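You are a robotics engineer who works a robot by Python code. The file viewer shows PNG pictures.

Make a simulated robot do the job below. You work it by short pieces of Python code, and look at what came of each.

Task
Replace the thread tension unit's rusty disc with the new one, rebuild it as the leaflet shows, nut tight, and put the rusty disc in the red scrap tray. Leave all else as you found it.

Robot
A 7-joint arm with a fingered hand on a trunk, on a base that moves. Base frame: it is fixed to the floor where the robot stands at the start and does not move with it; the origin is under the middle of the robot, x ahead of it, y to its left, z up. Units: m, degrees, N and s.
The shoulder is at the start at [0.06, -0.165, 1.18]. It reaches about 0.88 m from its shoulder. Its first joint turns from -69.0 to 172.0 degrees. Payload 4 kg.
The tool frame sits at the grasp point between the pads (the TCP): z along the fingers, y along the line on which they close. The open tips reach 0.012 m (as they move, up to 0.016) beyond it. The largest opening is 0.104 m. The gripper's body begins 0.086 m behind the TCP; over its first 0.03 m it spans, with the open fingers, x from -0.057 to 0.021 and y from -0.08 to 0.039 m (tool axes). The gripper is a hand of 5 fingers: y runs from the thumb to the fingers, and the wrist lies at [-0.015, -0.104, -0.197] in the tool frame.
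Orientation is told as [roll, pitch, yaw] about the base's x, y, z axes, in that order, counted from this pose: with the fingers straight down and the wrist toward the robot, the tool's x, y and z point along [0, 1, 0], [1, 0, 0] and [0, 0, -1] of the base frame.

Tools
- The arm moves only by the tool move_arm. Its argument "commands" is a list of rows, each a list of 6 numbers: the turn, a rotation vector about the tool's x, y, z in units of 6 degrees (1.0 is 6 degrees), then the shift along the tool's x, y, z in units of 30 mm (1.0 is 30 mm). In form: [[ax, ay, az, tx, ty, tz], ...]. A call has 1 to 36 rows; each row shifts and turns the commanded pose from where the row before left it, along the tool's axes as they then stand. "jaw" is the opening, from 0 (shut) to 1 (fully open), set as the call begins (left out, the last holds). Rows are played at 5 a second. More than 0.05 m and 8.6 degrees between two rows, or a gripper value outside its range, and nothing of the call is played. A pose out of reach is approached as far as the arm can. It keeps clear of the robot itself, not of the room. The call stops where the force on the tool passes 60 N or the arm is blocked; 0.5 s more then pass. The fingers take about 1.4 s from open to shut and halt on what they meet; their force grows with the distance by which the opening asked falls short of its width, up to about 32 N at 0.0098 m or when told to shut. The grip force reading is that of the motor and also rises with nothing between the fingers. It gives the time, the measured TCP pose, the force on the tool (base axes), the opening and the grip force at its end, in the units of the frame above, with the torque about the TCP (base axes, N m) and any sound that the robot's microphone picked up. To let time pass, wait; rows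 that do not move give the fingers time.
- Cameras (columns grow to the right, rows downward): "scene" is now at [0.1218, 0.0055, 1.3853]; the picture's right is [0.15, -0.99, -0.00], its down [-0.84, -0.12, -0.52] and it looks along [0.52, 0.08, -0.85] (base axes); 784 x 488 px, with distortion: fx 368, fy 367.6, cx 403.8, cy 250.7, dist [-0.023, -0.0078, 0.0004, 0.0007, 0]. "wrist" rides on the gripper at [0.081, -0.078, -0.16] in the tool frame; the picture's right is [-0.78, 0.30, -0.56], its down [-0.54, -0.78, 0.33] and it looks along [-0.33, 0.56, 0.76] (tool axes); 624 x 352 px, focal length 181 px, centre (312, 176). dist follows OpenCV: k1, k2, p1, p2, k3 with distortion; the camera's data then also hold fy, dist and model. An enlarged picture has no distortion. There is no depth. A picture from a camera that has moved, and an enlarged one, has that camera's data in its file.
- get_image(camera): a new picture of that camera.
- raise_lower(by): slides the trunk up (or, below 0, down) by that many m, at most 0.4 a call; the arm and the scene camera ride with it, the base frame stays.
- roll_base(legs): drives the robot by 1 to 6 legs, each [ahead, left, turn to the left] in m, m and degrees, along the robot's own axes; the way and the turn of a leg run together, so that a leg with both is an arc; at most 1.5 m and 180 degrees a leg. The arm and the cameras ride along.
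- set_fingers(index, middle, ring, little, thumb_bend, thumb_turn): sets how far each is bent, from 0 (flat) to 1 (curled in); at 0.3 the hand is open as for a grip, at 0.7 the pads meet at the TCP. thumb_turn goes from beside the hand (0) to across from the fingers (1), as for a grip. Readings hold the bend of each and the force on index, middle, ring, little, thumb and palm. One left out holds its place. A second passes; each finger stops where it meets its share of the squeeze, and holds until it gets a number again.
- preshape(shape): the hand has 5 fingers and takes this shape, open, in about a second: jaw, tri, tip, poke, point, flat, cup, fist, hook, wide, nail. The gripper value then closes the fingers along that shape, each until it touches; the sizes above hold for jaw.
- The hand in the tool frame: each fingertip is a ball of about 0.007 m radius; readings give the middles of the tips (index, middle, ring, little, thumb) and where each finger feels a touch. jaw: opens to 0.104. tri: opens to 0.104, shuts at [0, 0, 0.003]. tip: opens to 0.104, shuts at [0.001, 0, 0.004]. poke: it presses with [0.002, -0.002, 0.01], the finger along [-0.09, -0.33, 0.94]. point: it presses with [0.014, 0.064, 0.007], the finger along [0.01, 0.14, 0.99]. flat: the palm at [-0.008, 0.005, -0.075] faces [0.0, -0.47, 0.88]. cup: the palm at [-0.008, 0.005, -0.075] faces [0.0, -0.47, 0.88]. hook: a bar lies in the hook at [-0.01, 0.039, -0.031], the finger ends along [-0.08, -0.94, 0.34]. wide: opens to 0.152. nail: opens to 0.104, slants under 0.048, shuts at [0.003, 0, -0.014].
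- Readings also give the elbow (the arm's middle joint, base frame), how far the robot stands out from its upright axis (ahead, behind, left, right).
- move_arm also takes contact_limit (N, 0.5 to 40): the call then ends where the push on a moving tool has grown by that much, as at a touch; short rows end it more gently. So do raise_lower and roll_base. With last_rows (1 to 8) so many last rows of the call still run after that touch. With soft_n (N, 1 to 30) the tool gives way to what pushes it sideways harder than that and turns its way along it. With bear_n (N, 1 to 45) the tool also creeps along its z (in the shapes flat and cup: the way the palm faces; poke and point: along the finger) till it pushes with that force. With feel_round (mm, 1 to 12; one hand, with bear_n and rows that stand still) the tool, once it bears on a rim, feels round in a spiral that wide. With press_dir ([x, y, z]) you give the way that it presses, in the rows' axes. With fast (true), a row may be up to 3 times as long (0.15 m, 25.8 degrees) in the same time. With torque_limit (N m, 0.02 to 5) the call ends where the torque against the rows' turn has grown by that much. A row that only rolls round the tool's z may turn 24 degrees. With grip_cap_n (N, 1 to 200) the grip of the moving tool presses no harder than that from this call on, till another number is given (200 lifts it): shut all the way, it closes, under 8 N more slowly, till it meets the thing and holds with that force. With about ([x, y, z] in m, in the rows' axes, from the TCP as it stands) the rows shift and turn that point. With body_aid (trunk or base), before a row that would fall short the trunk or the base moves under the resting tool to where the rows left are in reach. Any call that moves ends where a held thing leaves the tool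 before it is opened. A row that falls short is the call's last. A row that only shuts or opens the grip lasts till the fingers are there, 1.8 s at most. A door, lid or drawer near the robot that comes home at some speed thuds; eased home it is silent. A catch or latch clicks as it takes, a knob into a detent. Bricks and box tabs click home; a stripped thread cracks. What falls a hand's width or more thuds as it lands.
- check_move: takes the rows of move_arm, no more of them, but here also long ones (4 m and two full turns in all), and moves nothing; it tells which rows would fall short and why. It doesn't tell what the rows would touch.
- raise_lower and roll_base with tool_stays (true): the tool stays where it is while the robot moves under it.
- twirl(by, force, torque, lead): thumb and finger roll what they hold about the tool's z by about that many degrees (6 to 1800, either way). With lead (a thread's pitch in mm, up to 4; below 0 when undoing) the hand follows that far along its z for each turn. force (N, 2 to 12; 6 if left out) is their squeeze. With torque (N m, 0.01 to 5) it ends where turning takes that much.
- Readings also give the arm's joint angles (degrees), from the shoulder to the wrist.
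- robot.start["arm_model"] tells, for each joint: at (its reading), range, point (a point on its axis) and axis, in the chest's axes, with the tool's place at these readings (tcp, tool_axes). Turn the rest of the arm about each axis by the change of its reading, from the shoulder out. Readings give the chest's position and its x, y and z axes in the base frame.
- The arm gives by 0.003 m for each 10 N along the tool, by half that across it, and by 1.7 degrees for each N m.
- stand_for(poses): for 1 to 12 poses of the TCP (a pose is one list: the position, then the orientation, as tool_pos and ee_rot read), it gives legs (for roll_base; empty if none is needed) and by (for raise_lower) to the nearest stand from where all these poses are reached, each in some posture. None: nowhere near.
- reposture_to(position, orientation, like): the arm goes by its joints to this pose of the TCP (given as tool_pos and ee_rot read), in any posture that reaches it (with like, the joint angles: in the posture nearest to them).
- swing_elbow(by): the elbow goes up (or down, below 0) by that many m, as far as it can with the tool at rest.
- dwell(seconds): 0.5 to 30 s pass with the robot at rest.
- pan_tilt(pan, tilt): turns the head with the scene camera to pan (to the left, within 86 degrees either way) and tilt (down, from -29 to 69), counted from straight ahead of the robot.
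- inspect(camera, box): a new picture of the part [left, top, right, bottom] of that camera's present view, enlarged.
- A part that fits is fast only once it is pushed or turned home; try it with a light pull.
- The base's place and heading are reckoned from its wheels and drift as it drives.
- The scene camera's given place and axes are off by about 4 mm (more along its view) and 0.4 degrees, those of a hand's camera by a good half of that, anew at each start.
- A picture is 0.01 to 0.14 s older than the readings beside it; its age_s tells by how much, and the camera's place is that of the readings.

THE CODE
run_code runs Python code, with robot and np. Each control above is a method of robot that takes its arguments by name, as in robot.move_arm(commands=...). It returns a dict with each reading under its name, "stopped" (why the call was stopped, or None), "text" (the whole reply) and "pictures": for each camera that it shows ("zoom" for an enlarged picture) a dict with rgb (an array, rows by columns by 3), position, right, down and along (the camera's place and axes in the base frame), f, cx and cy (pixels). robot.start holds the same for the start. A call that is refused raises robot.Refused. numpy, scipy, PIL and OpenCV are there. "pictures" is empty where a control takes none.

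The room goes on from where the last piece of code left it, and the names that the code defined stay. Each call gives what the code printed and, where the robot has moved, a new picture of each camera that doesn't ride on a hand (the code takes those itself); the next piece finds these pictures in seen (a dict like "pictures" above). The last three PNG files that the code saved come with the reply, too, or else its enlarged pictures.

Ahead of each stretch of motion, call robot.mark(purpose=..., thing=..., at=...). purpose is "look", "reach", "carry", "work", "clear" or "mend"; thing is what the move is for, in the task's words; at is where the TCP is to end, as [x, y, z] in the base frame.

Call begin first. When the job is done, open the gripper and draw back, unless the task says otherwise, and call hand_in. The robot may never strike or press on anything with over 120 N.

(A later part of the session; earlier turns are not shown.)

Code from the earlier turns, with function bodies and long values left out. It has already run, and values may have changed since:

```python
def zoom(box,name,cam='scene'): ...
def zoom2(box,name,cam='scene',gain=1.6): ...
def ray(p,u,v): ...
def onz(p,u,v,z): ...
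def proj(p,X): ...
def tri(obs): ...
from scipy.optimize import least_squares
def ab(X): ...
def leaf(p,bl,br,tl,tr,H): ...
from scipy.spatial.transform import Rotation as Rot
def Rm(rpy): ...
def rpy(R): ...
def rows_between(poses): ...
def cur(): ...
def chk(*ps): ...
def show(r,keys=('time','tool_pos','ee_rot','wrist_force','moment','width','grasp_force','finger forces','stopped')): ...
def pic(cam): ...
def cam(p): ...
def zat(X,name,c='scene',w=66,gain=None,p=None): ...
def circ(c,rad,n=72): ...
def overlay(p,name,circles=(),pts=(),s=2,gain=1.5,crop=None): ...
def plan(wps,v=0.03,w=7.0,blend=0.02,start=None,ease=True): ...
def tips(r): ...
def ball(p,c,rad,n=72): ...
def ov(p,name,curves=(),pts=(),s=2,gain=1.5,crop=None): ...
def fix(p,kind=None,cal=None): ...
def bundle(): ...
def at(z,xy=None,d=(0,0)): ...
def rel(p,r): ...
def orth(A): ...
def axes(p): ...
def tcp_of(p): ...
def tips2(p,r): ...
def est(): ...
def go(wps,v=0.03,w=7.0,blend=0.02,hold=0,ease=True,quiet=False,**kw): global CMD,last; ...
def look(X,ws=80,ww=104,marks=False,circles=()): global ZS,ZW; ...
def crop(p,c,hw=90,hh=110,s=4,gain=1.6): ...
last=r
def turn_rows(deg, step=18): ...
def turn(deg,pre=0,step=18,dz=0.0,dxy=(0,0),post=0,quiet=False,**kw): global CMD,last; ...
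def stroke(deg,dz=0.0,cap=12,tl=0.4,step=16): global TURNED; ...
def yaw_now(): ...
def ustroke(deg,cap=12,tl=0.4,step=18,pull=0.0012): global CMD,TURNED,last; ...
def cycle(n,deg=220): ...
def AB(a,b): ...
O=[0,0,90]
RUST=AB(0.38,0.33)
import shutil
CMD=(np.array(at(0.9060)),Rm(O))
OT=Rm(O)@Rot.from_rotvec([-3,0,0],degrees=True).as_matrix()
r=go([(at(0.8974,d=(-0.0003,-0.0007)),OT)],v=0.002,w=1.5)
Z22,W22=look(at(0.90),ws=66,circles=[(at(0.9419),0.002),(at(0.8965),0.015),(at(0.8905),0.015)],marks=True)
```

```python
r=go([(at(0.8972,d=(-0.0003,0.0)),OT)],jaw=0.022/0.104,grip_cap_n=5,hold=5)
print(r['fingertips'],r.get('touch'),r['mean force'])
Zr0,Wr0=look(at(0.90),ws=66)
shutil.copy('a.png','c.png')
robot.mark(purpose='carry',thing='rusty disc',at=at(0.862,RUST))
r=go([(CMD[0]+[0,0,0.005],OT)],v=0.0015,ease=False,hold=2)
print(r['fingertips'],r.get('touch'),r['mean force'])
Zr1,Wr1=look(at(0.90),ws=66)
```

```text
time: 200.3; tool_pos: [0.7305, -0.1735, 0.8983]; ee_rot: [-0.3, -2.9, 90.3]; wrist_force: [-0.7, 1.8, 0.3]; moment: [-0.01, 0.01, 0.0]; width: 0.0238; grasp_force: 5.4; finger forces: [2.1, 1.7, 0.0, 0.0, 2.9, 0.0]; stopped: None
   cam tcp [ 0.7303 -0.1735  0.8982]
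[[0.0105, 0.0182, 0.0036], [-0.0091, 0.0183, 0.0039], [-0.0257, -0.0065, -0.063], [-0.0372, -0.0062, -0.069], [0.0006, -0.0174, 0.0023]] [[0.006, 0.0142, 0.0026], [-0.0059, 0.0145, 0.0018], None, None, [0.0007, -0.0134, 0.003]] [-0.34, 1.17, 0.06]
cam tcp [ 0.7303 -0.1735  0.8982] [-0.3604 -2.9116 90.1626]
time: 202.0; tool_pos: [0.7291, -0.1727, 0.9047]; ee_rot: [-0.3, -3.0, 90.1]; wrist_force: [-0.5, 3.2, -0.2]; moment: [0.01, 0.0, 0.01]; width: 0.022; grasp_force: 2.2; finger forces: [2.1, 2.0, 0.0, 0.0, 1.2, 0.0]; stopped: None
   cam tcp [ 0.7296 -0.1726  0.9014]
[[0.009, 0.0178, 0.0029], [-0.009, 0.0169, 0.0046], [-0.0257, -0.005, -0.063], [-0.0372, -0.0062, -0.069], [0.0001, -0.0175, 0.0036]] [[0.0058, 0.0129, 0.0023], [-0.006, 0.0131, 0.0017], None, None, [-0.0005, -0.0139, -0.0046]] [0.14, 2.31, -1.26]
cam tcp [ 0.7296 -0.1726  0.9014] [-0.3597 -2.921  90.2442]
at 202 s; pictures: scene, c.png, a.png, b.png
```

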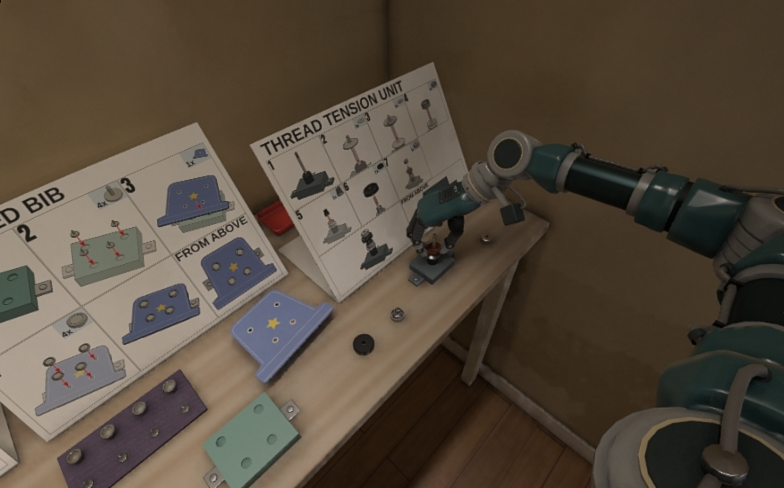

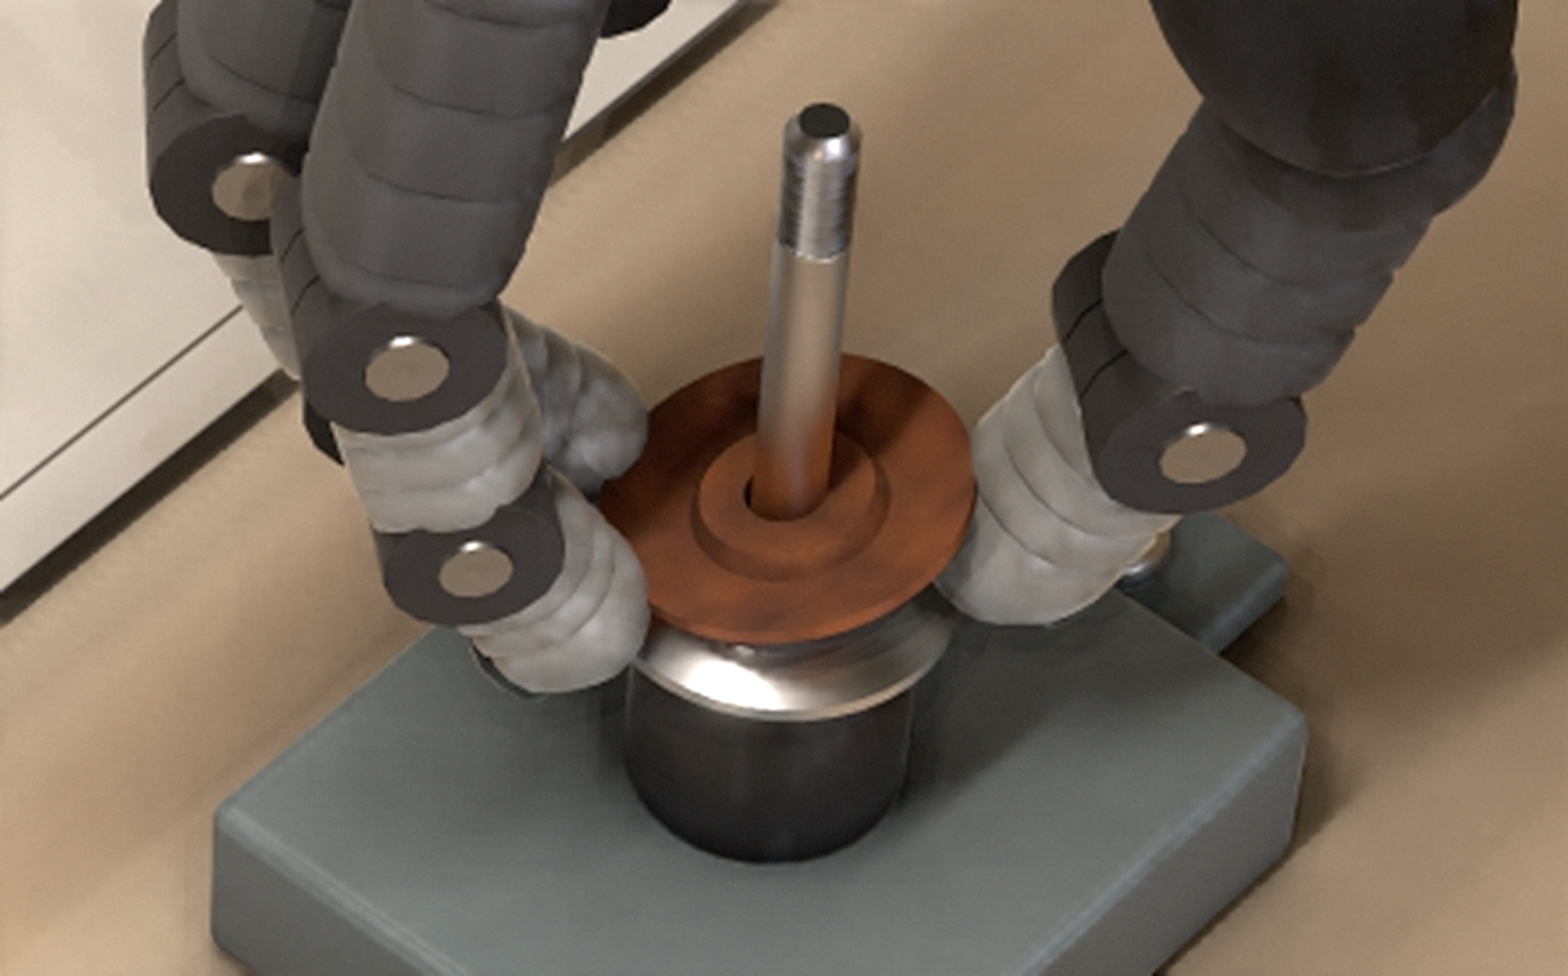

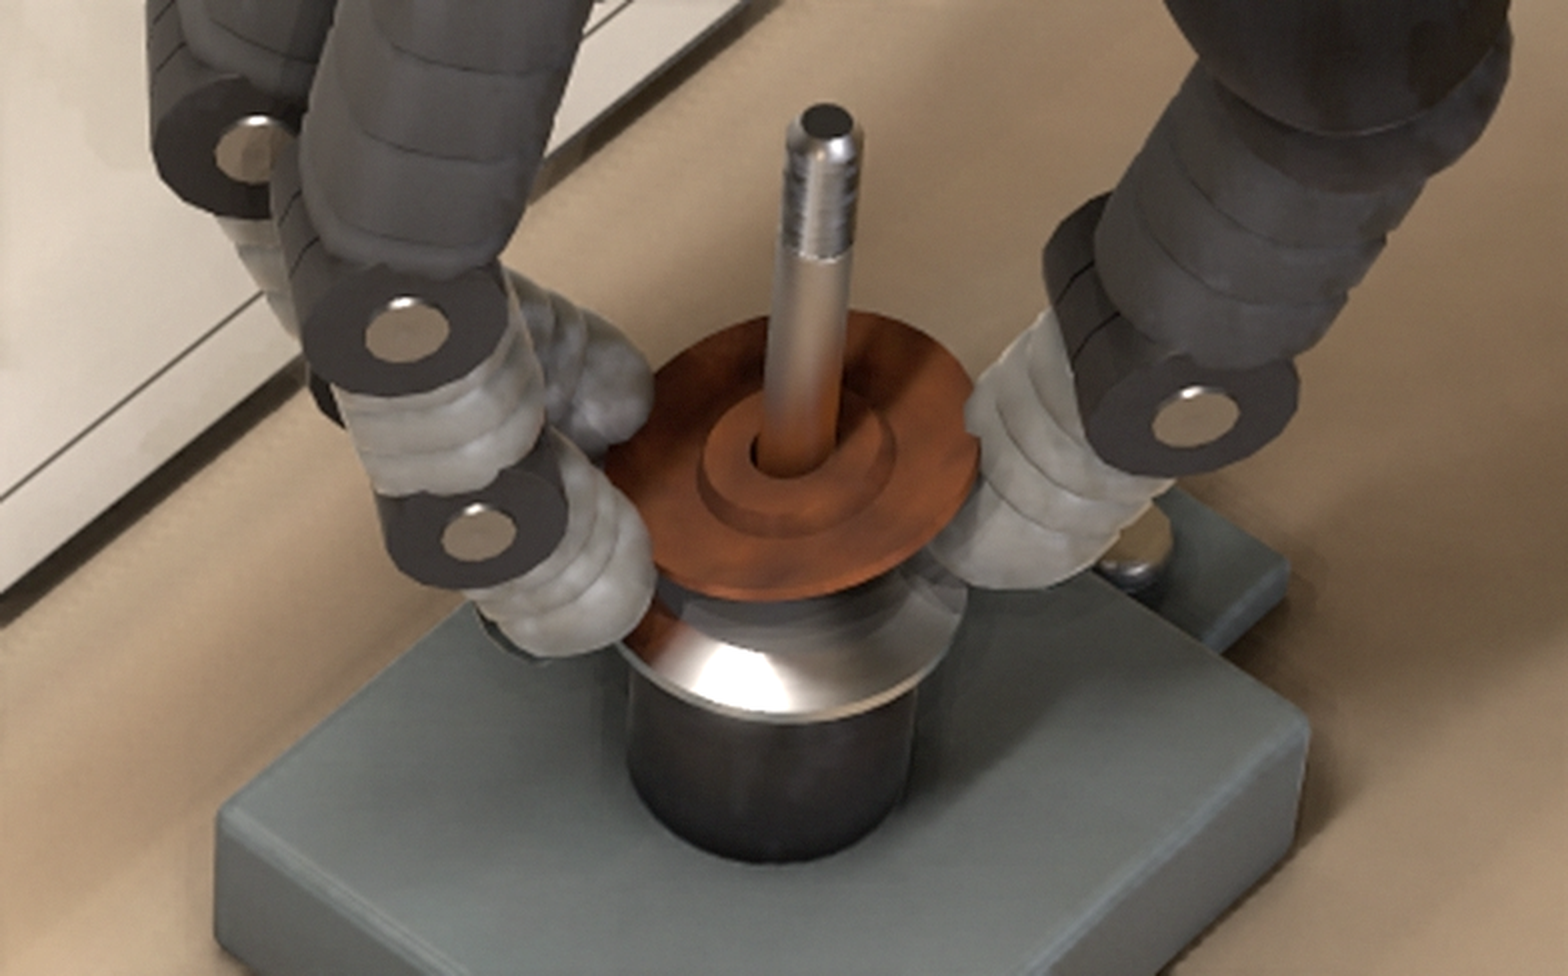

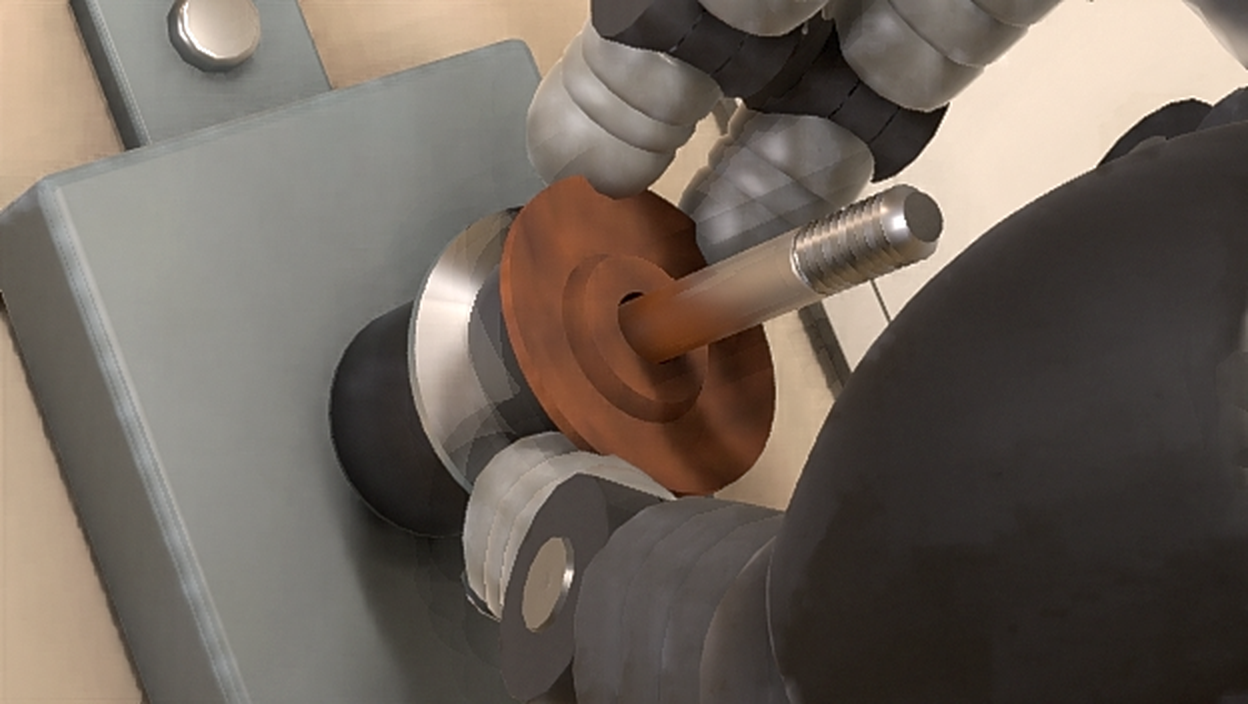

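```python
r=go([(CMD[0]+[0,0,-0.0015],OT)],v=0.00075,ease=False,hold=4)
print(r['fingertips'],r.get('touch'),r['mean force'])
Zr1,Wr1=look(at(0.90),ws=66)
```

```text
time: 203.7; tool_pos: [0.7289, -0.1718, 0.903]; ee_rot: [-0.3, -3.0, 90.1]; wrist_force: [1.0, 0.6, 0.5]; moment: [0.01, 0.0, 0.02]; width: 0.0201; grasp_force: 1.2; finger forces: [0.7, 1.3, 0.0, 0.1, 0.8, 0.0]; stopped: None
   cam tcp [ 0.7286 -0.1727  0.9016]
[[0.0085, 0.0189, 0.0043], [-0.009, 0.0169, 0.0046], [-0.0251, -0.006, -0.0622], [-0.0369, -0.0066, -0.0665], [0.0001, -0.0175, 0.0036]] [[0.0059, 0.013, 0.003], [-0.0047, 0.0129, 0.0025], None, None, [0.0001, -0.0142, -0.0058]] [0.62, 1.51, 0.0]
cam tcp [ 0.7286 -0.1727  0.9016] [-0.3266 -2.9574 90.1142]
at 204 s; pictures: scene, a.png, b.png
```

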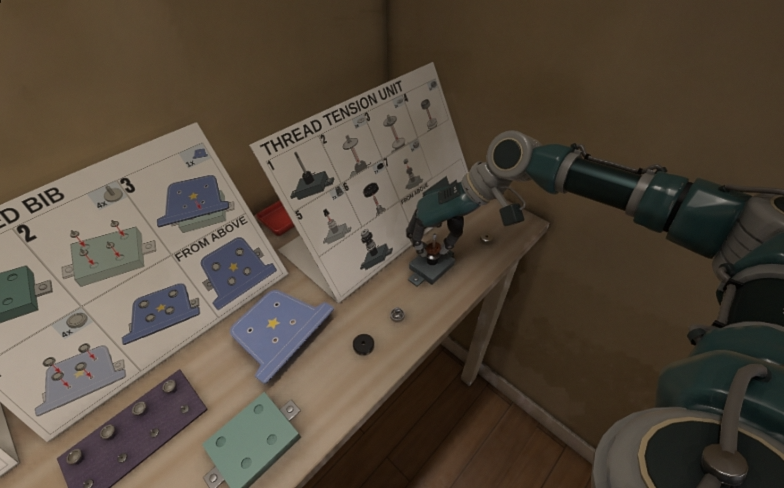

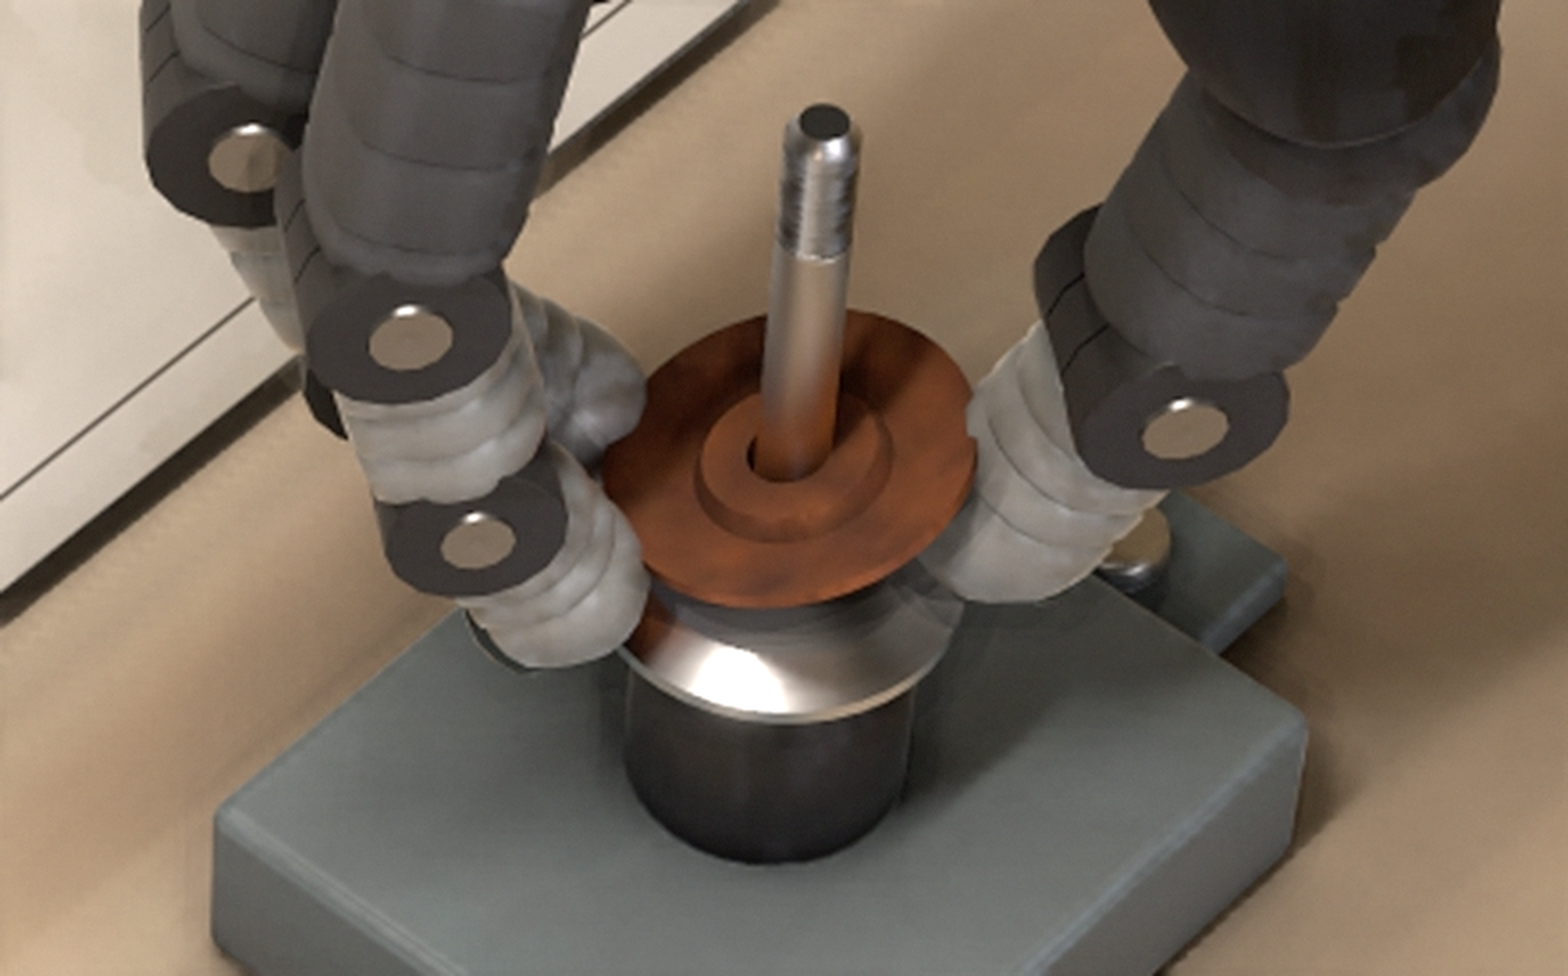

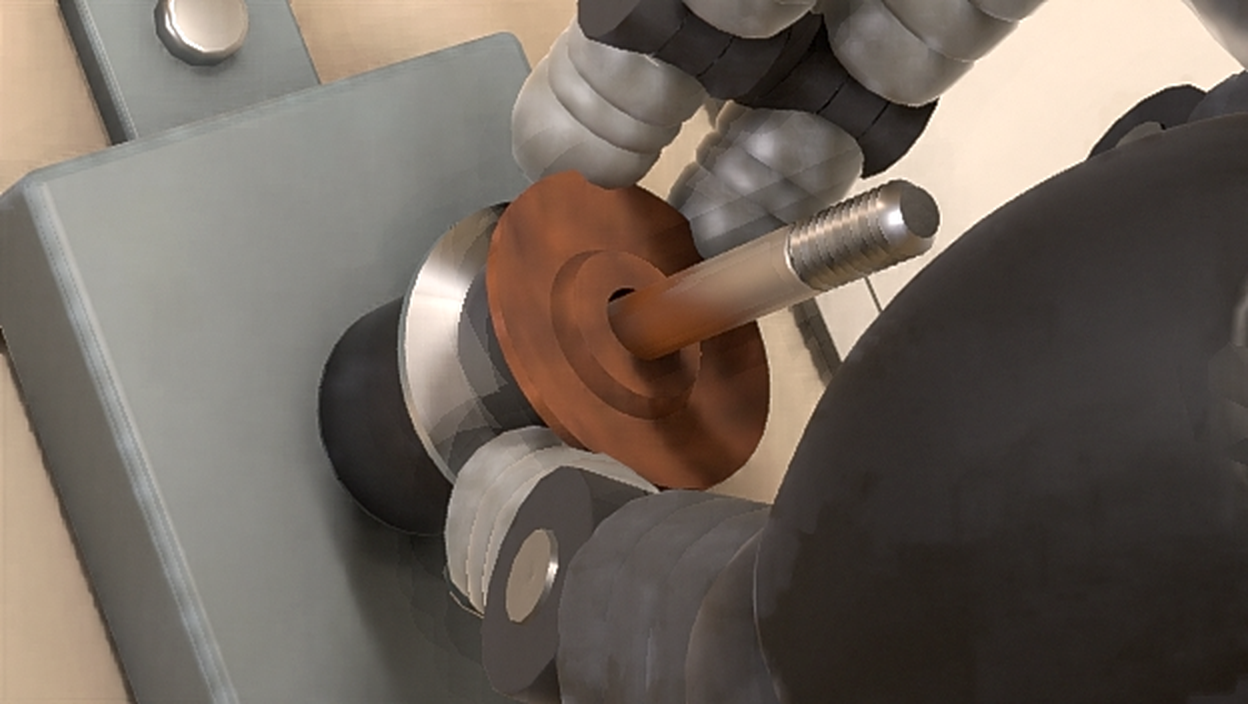

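```python
robot.mark(purpose='mend',thing='rusty disc',at=at(0.897))
r=go([(at(0.8975,d=(0,0)),OT)],v=0.002,ease=False,quiet=True)
r=go([(at(0.8975),OT)],jaw=0.035/0.104,hold=1,quiet=True)
r=go([(at(0.8958,d=(0,-0.0003)),O)],v=0.002,w=1.5)
Z22,W22=look(at(0.90),ws=66,circles=[(at(0.9419),0.002),(at(0.8965),0.015),(at(0.8905),0.015)],marks=True)
print(last['fingertips'],tips2(W22['raw'],last),tips(last))
```

```text
time: 206.6; tool_pos: [0.7305, -0.1743, 0.8962]; ee_rot: [-0.1, -0.1, 90.3]; wrist_force: [0.1, 0.3, 0.7]; moment: [-0.02, 0.0, 0.01]; width: 0.0351; grasp_force: 0.1; finger forces: [0.0, 0.0, 0.0, 0.0, 0.0, 0.0]; stopped: None
   cam tcp [ 0.7302 -0.1744  0.8972]
cam tcp [ 0.7302 -0.1744  0.8972] [-0.1121 -0.125  90.194 ]
[[0.0094, 0.0257, 0.0044], [-0.0089, 0.0245, 0.0038], [-0.0263, -0.0067, -0.0545], [-0.0355, -0.008, -0.0622], [0.0005, -0.0259, 0.0032]] (array([ 0.7208, -0.1487,  0.8929]), array([ 0.7298, -0.2003,  0.894 ])) (array([ 0.721 , -0.1486,  0.8918]), array([ 0.7301, -0.2002,  0.893 ]))
at 207 s; pictures: scene, a.png, b.png
```

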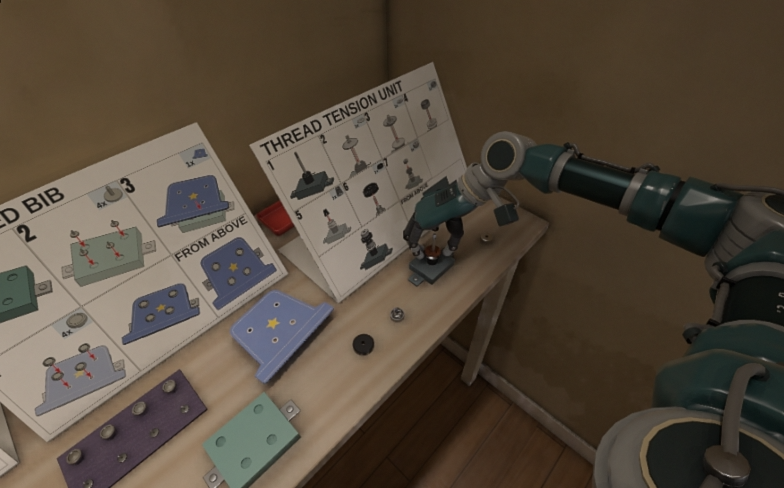

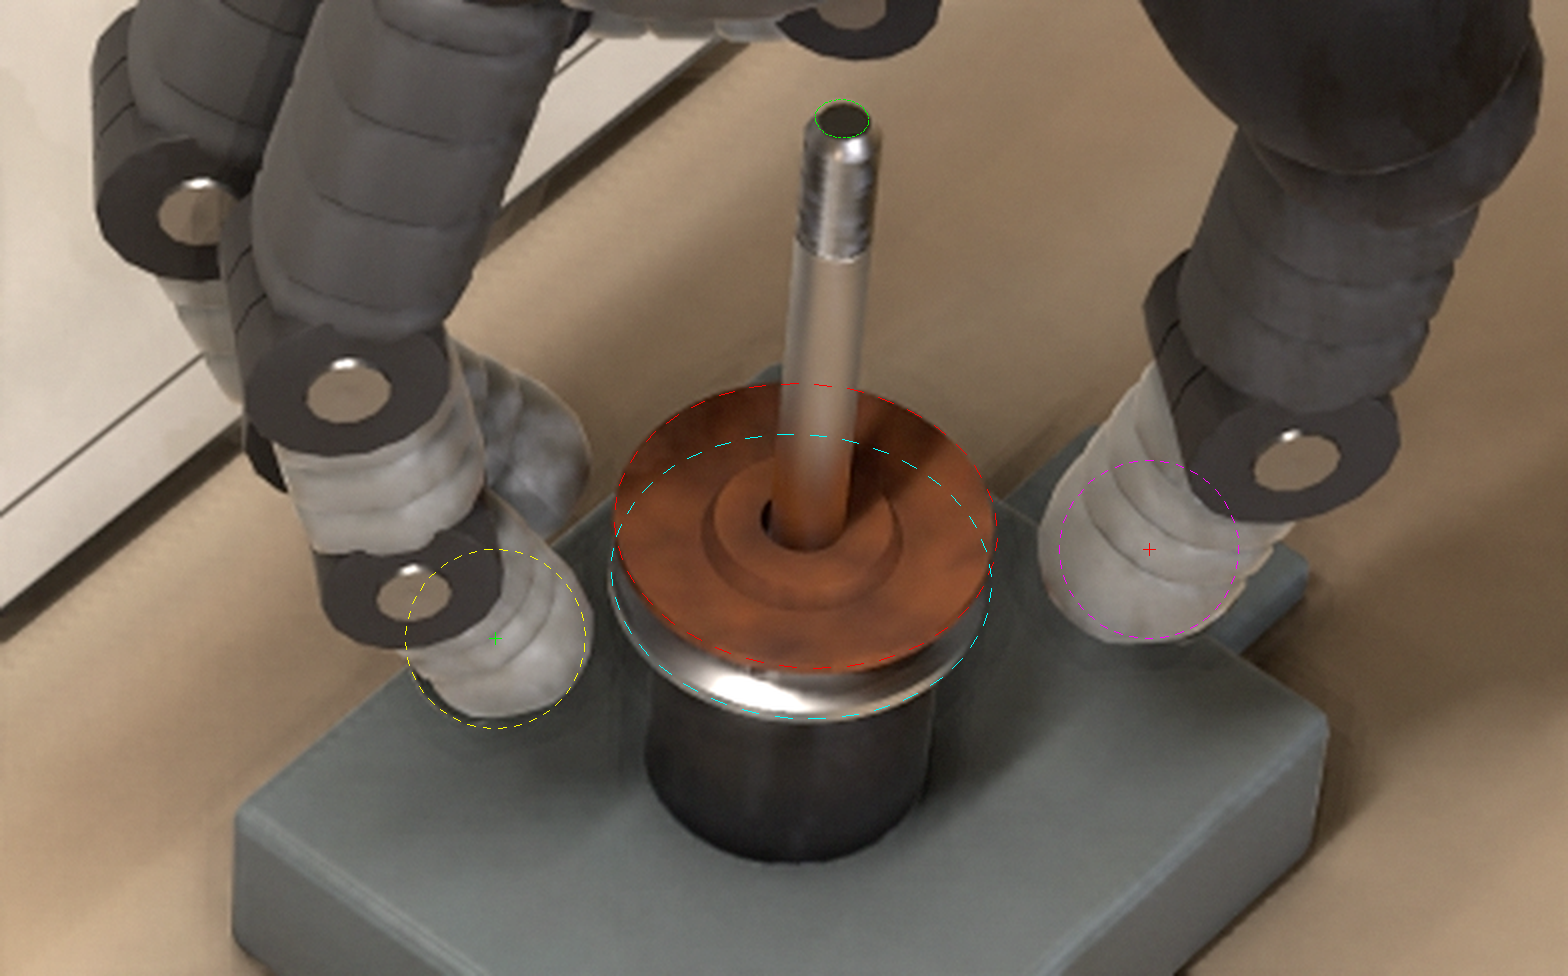

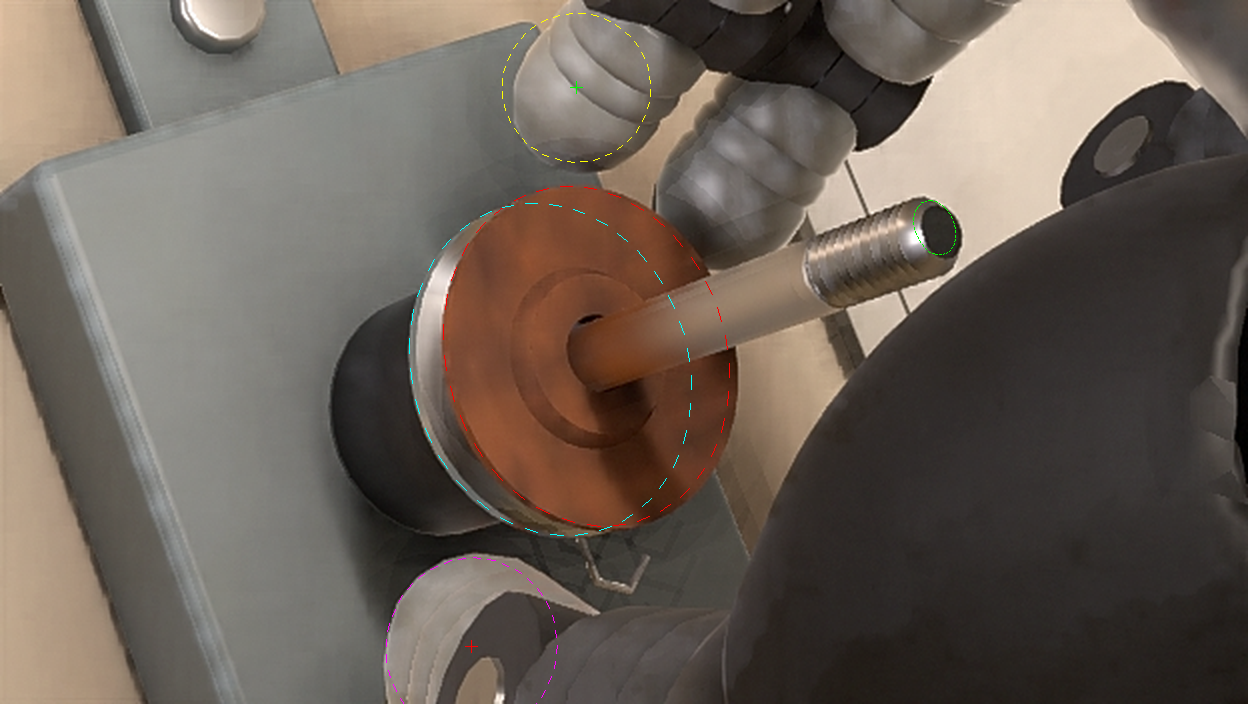

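```python
r=go([(CMD[0]+[0,0,0.0003],O)],jaw=0.0235/0.104,grip_cap_n=2,hold=3)
print(r['fingertips'],r.get('touch'),r['mean force'])
Zr0,Wr0=look(at(0.90),ws=66)
shutil.copy('a.png','c.png')
robot.mark(purpose='carry',thing='rusty disc',at=at(0.862,RUST))
r=go([(CMD[0]+[0,0,0.008],O)],v=0.002,ease=False)
print(r['fingertips'],r.get('touch'))
Zr1,Wr1=look(at(0.90),ws=66)
```

```text
time: 208.4; tool_pos: [0.7308, -0.1745, 0.8966]; ee_rot: [-0.1, -0.1, 90.3]; wrist_force: [-0.1, -0.3, 1.2]; moment: [0.01, 0.01, 0.02]; width: 0.0235; grasp_force: 2.3; finger forces: [0.7, 0.8, 0.0, 0.1, 1.5, 0.1]; stopped: None
   cam tcp [ 0.7305 -0.1747  0.8976]
[[0.0088, 0.0196, 0.0044], [-0.0088, 0.0185, 0.004], [-0.0248, -0.0068, -0.0588], [-0.0371, -0.0079, -0.0637], [-0.0007, -0.0208, 0.0032]] [[0.0059, 0.0146, 0.0051], [-0.0043, 0.0136, 0.0052], None, None, [0.0, -0.0146, 0.005]] [-0.03, -0.05, 0.85]
cam tcp [ 0.7305 -0.1747  0.8976] [-0.1494 -0.1457 90.1432]
time: 209.5; tool_pos: [0.731, -0.1732, 0.9043]; ee_rot: [-0.1, -0.2, 90.1]; wrist_force: [0.5, -0.3, -0.3]; moment: [0.01, -0.01, 0.0]; width: 0.0197; grasp_force: 0.9; finger forces: [0.4, 0.1, 0.0, 0.0, 1.1, 0.0]; stopped: None
   cam tcp [ 0.7292 -0.1738  0.9039]
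[[0.0089, 0.0192, 0.0041], [-0.0082, 0.0162, 0.0043], [-0.025, -0.0072, -0.0573], [-0.0357, -0.0077, -0.0634], [-0.0003, -0.0187, 0.004]] [None, None, None, None, [-0.0002, -0.0133, 0.0014]]
cam tcp [ 0.7292 -0.1738  0.9039] [-0.1888 -0.1279 90.1388]
at 210 s; pictures: scene, c.png, a.png, b.png
```

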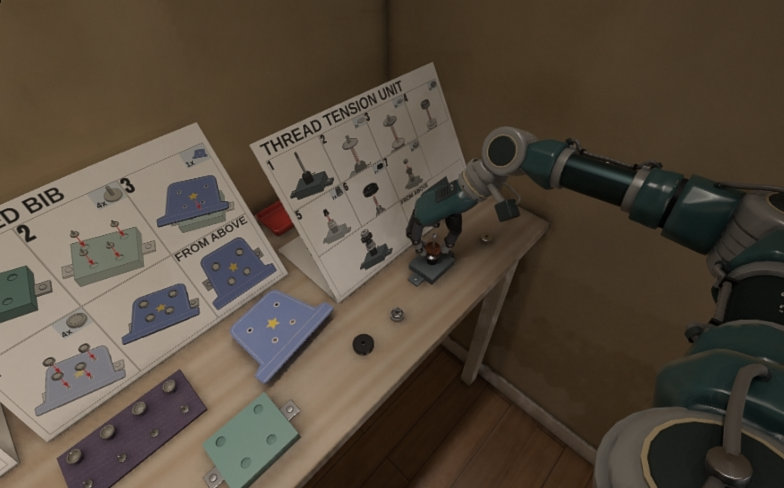

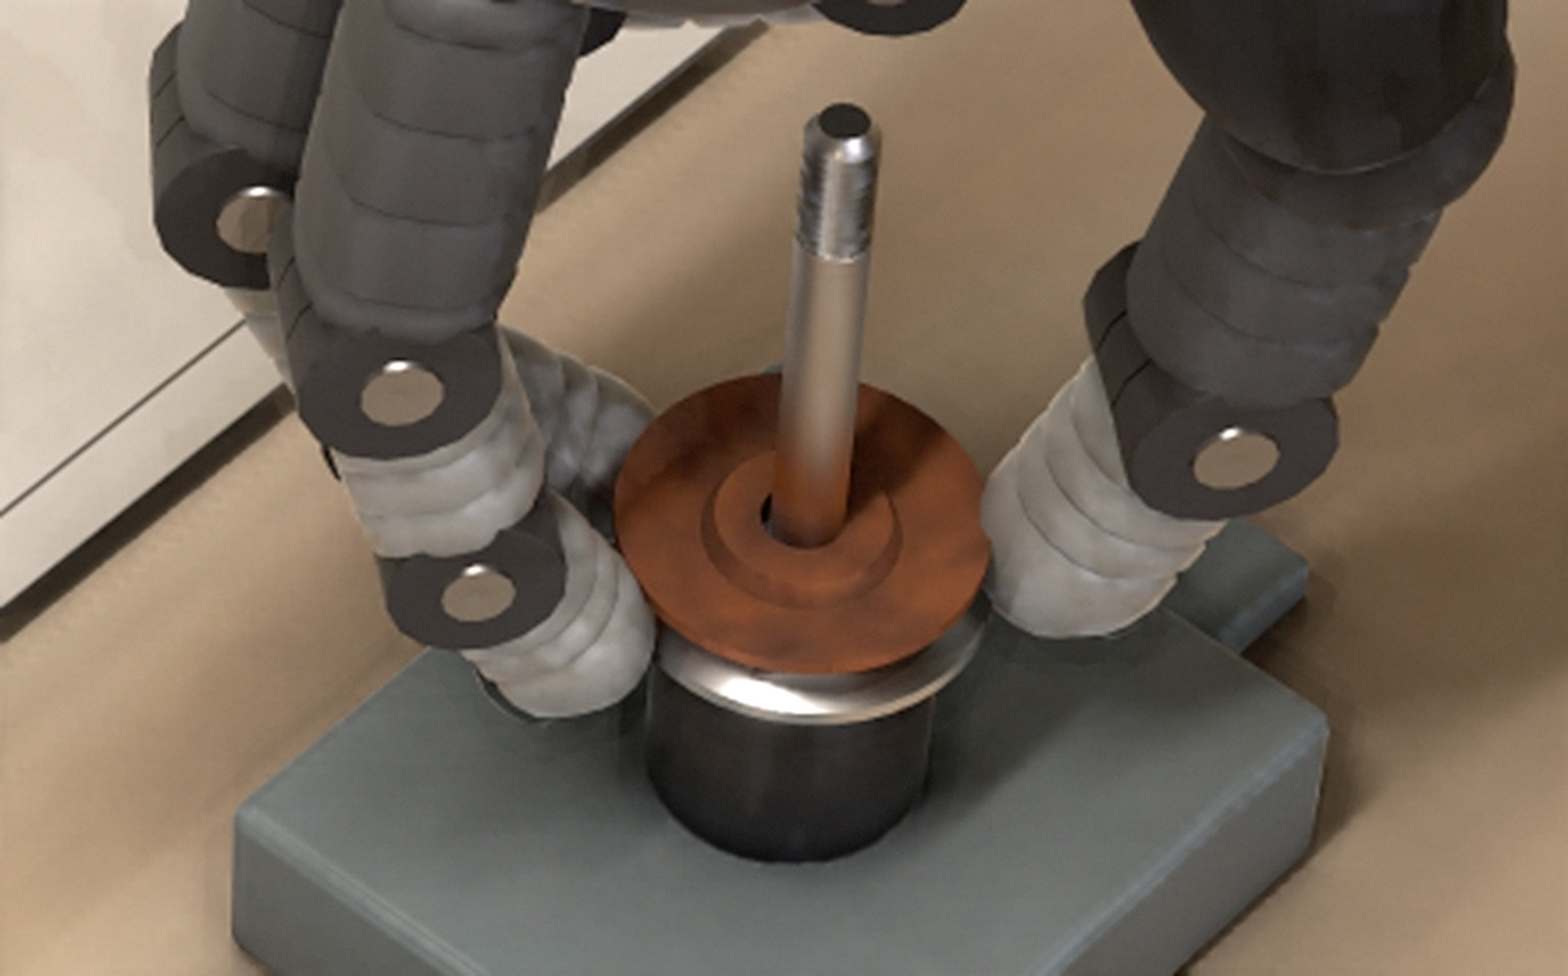

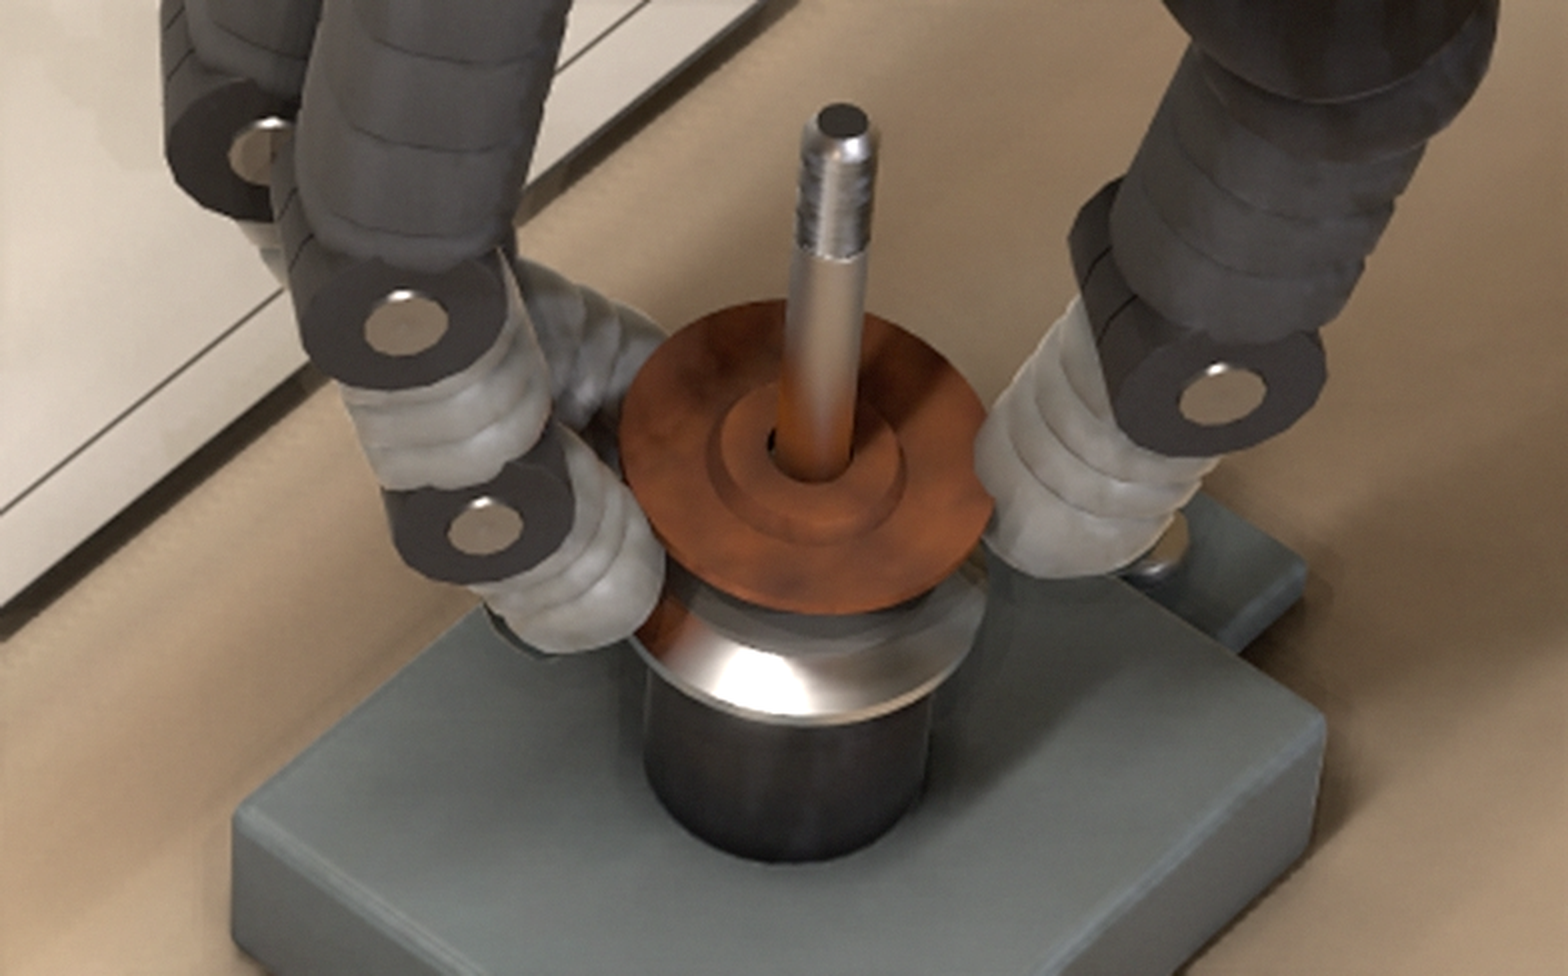

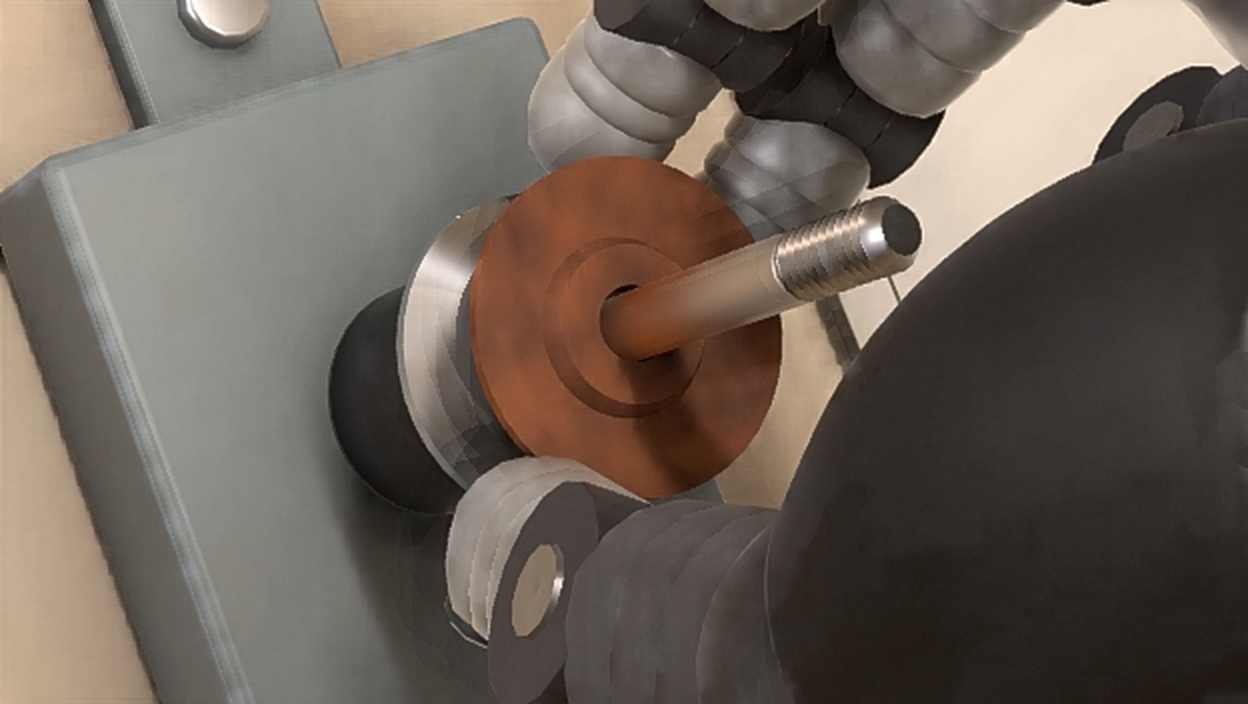

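```python
r=go([(at(0.953,d=(0,-0.0003)),O)],v=0.005,contact_limit=2.5)
print(r['fingertips'],r.get('touch'))
Zr2,Wr2=look(at(0.935),ws=80)
```

```text
time: 212.6; tool_pos: [0.7304, -0.1731, 0.9523]; ee_rot: [-0.1, -0.2, 90.1]; wrist_force: [1.0, 0.2, 0.4]; moment: [0.02, -0.02, -0.01]; width: 0.0239; grasp_force: 0.1; finger forces: [0.0, 0.1, 0.0, 0.1, 0.0, 0.0]; stopped: stopped in row 12: the held thing left the tool; the commanded pose is now the measured one
   cam tcp [ 0.7301 -0.1737  0.9535]
[[0.0089, 0.0192, 0.0041], [-0.0085, 0.0196, 0.0042], [-0.0255, -0.0072, -0.0544], [-0.0362, -0.0076, -0.0618], [0.0006, -0.0204, 0.003]] None
cam tcp [ 0.7301 -0.1737  0.9535] [-0.167  -0.2087 90.0096]
at 213 s; pictures: scene, a.png, b.png
```

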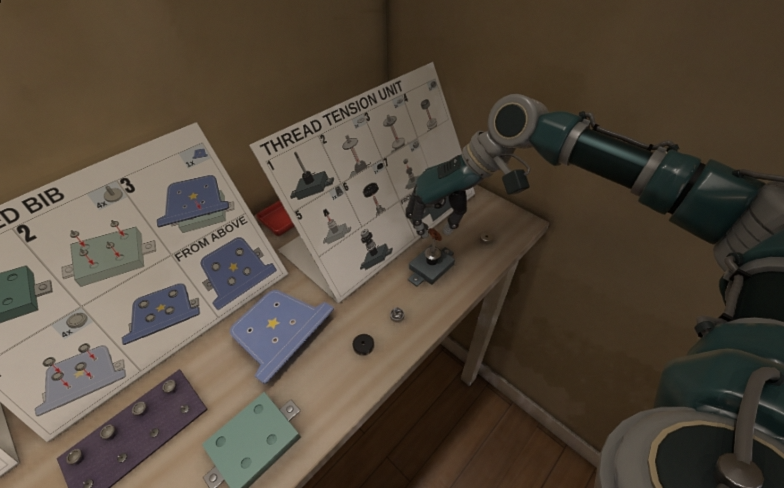

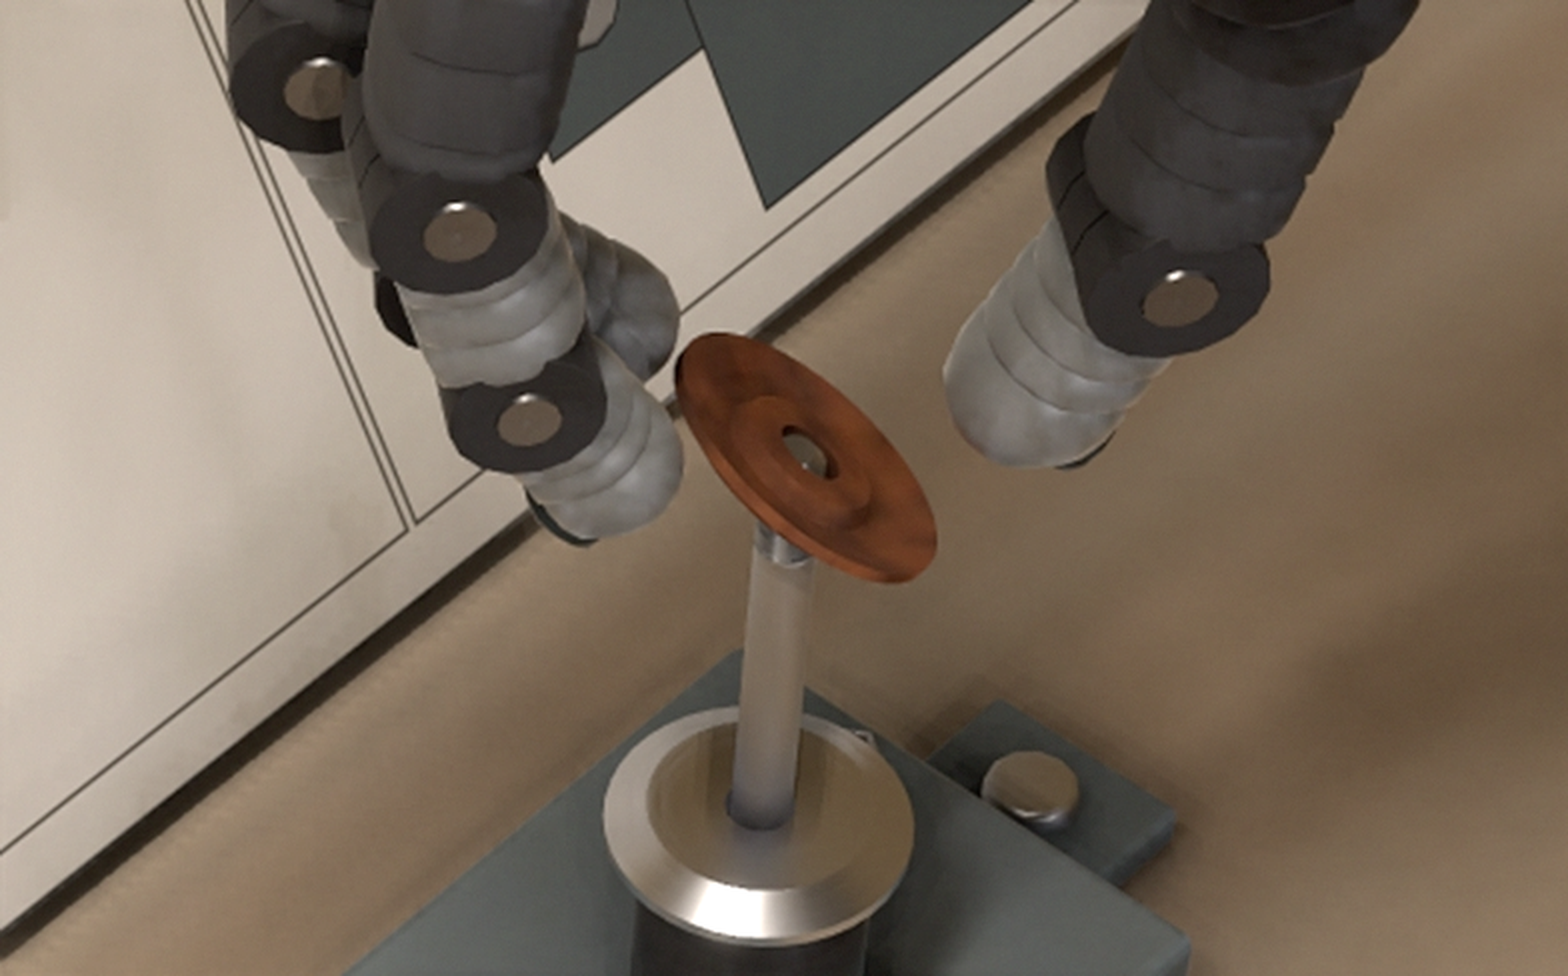

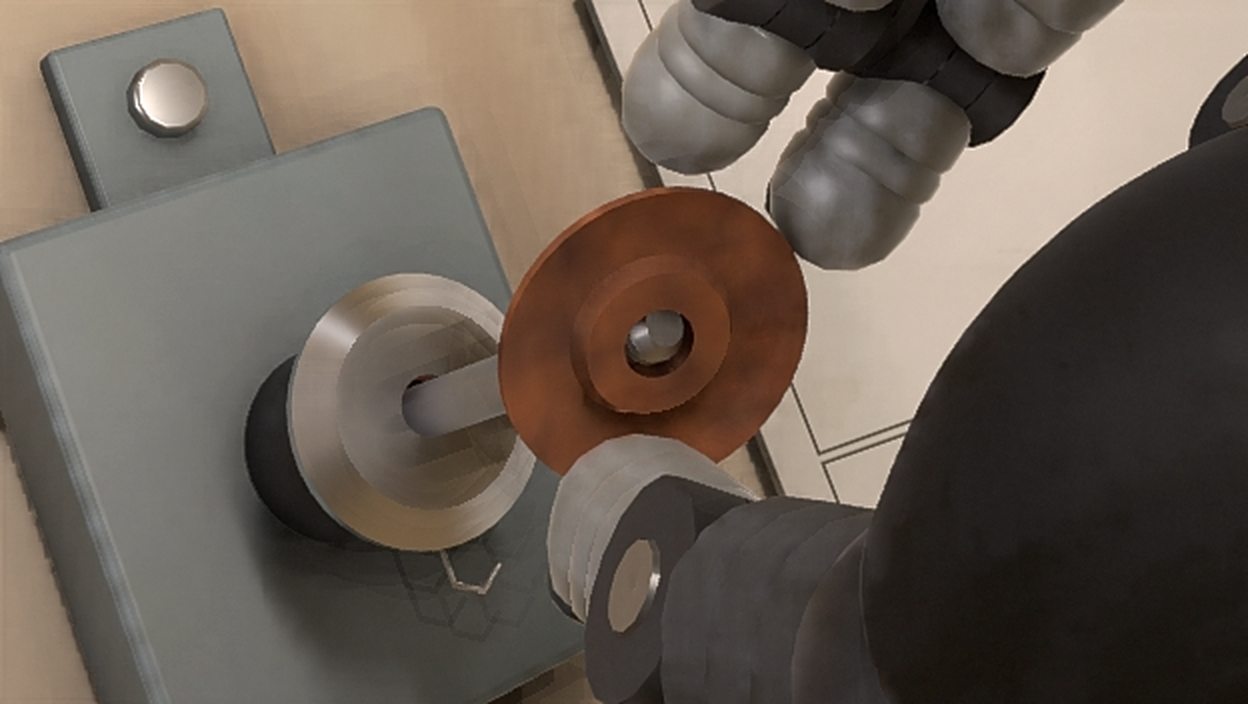

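```python
def fit_circle(obs,rad,c0,n0=(0,0),fixn=False,fixz=None):
    """obs: list of (picture, [2x px points])"""
    def nrm(x): 
        n=np.array([x[3],x[4],1.]);return n/np.linalg.norm(n)
    def res(x):
        out=[];n=nrm(x)
        for p,pts in obs:
            for u,v in pts:
                o,d=ray(p,u/2-0.5,v/2-0.5);t=((x[:3]-o)@n)/(d@n)
                out.append((np.linalg.norm(o+t*d-x[:3])-rad)/0.0002)
        if fixn: out+=[(x[3]-n0[0])*1e4,(x[4]-n0[1])*1e4]
        if fixz is not None: out+=[(x[2]-fixz)*1e6]
        return out
    s=least_squares(res,np.r_[c0,n0],x_scale=[.001,.001,.001,.05,.05])
    n=nrm(s.x)
    print('centre',s.x[:3],'normal',n,'tilt',round(np.degrees(np.arccos(n[2])),1),'az',round(np.degrees(np.arctan2(n[1],n[0])),1),'rms',round(float(np.sqrt(np.mean(s.fun**2))),2))
    return s.x[:3],n
c,n=fit_circle([(Zr2,[(715,333),(680,380),(745,498),(822,558),(895,580),(937,540),(905,462),(820,375)]),(Wr2,[(675,190),(770,215),(807,315),(790,385),(750,440),(562,468),(503,370),(563,243)])],0.015,[0.73,-0.174,0.941],(0,-0.7))
```

```text
centre [ 0.7305 -0.1742  0.941 ] normal [ 0.1318 -0.5775  0.8057] tilt 36.3 az -77.1 rms 2.67
at 213 s; pictures: none, as the robot has not moved
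```

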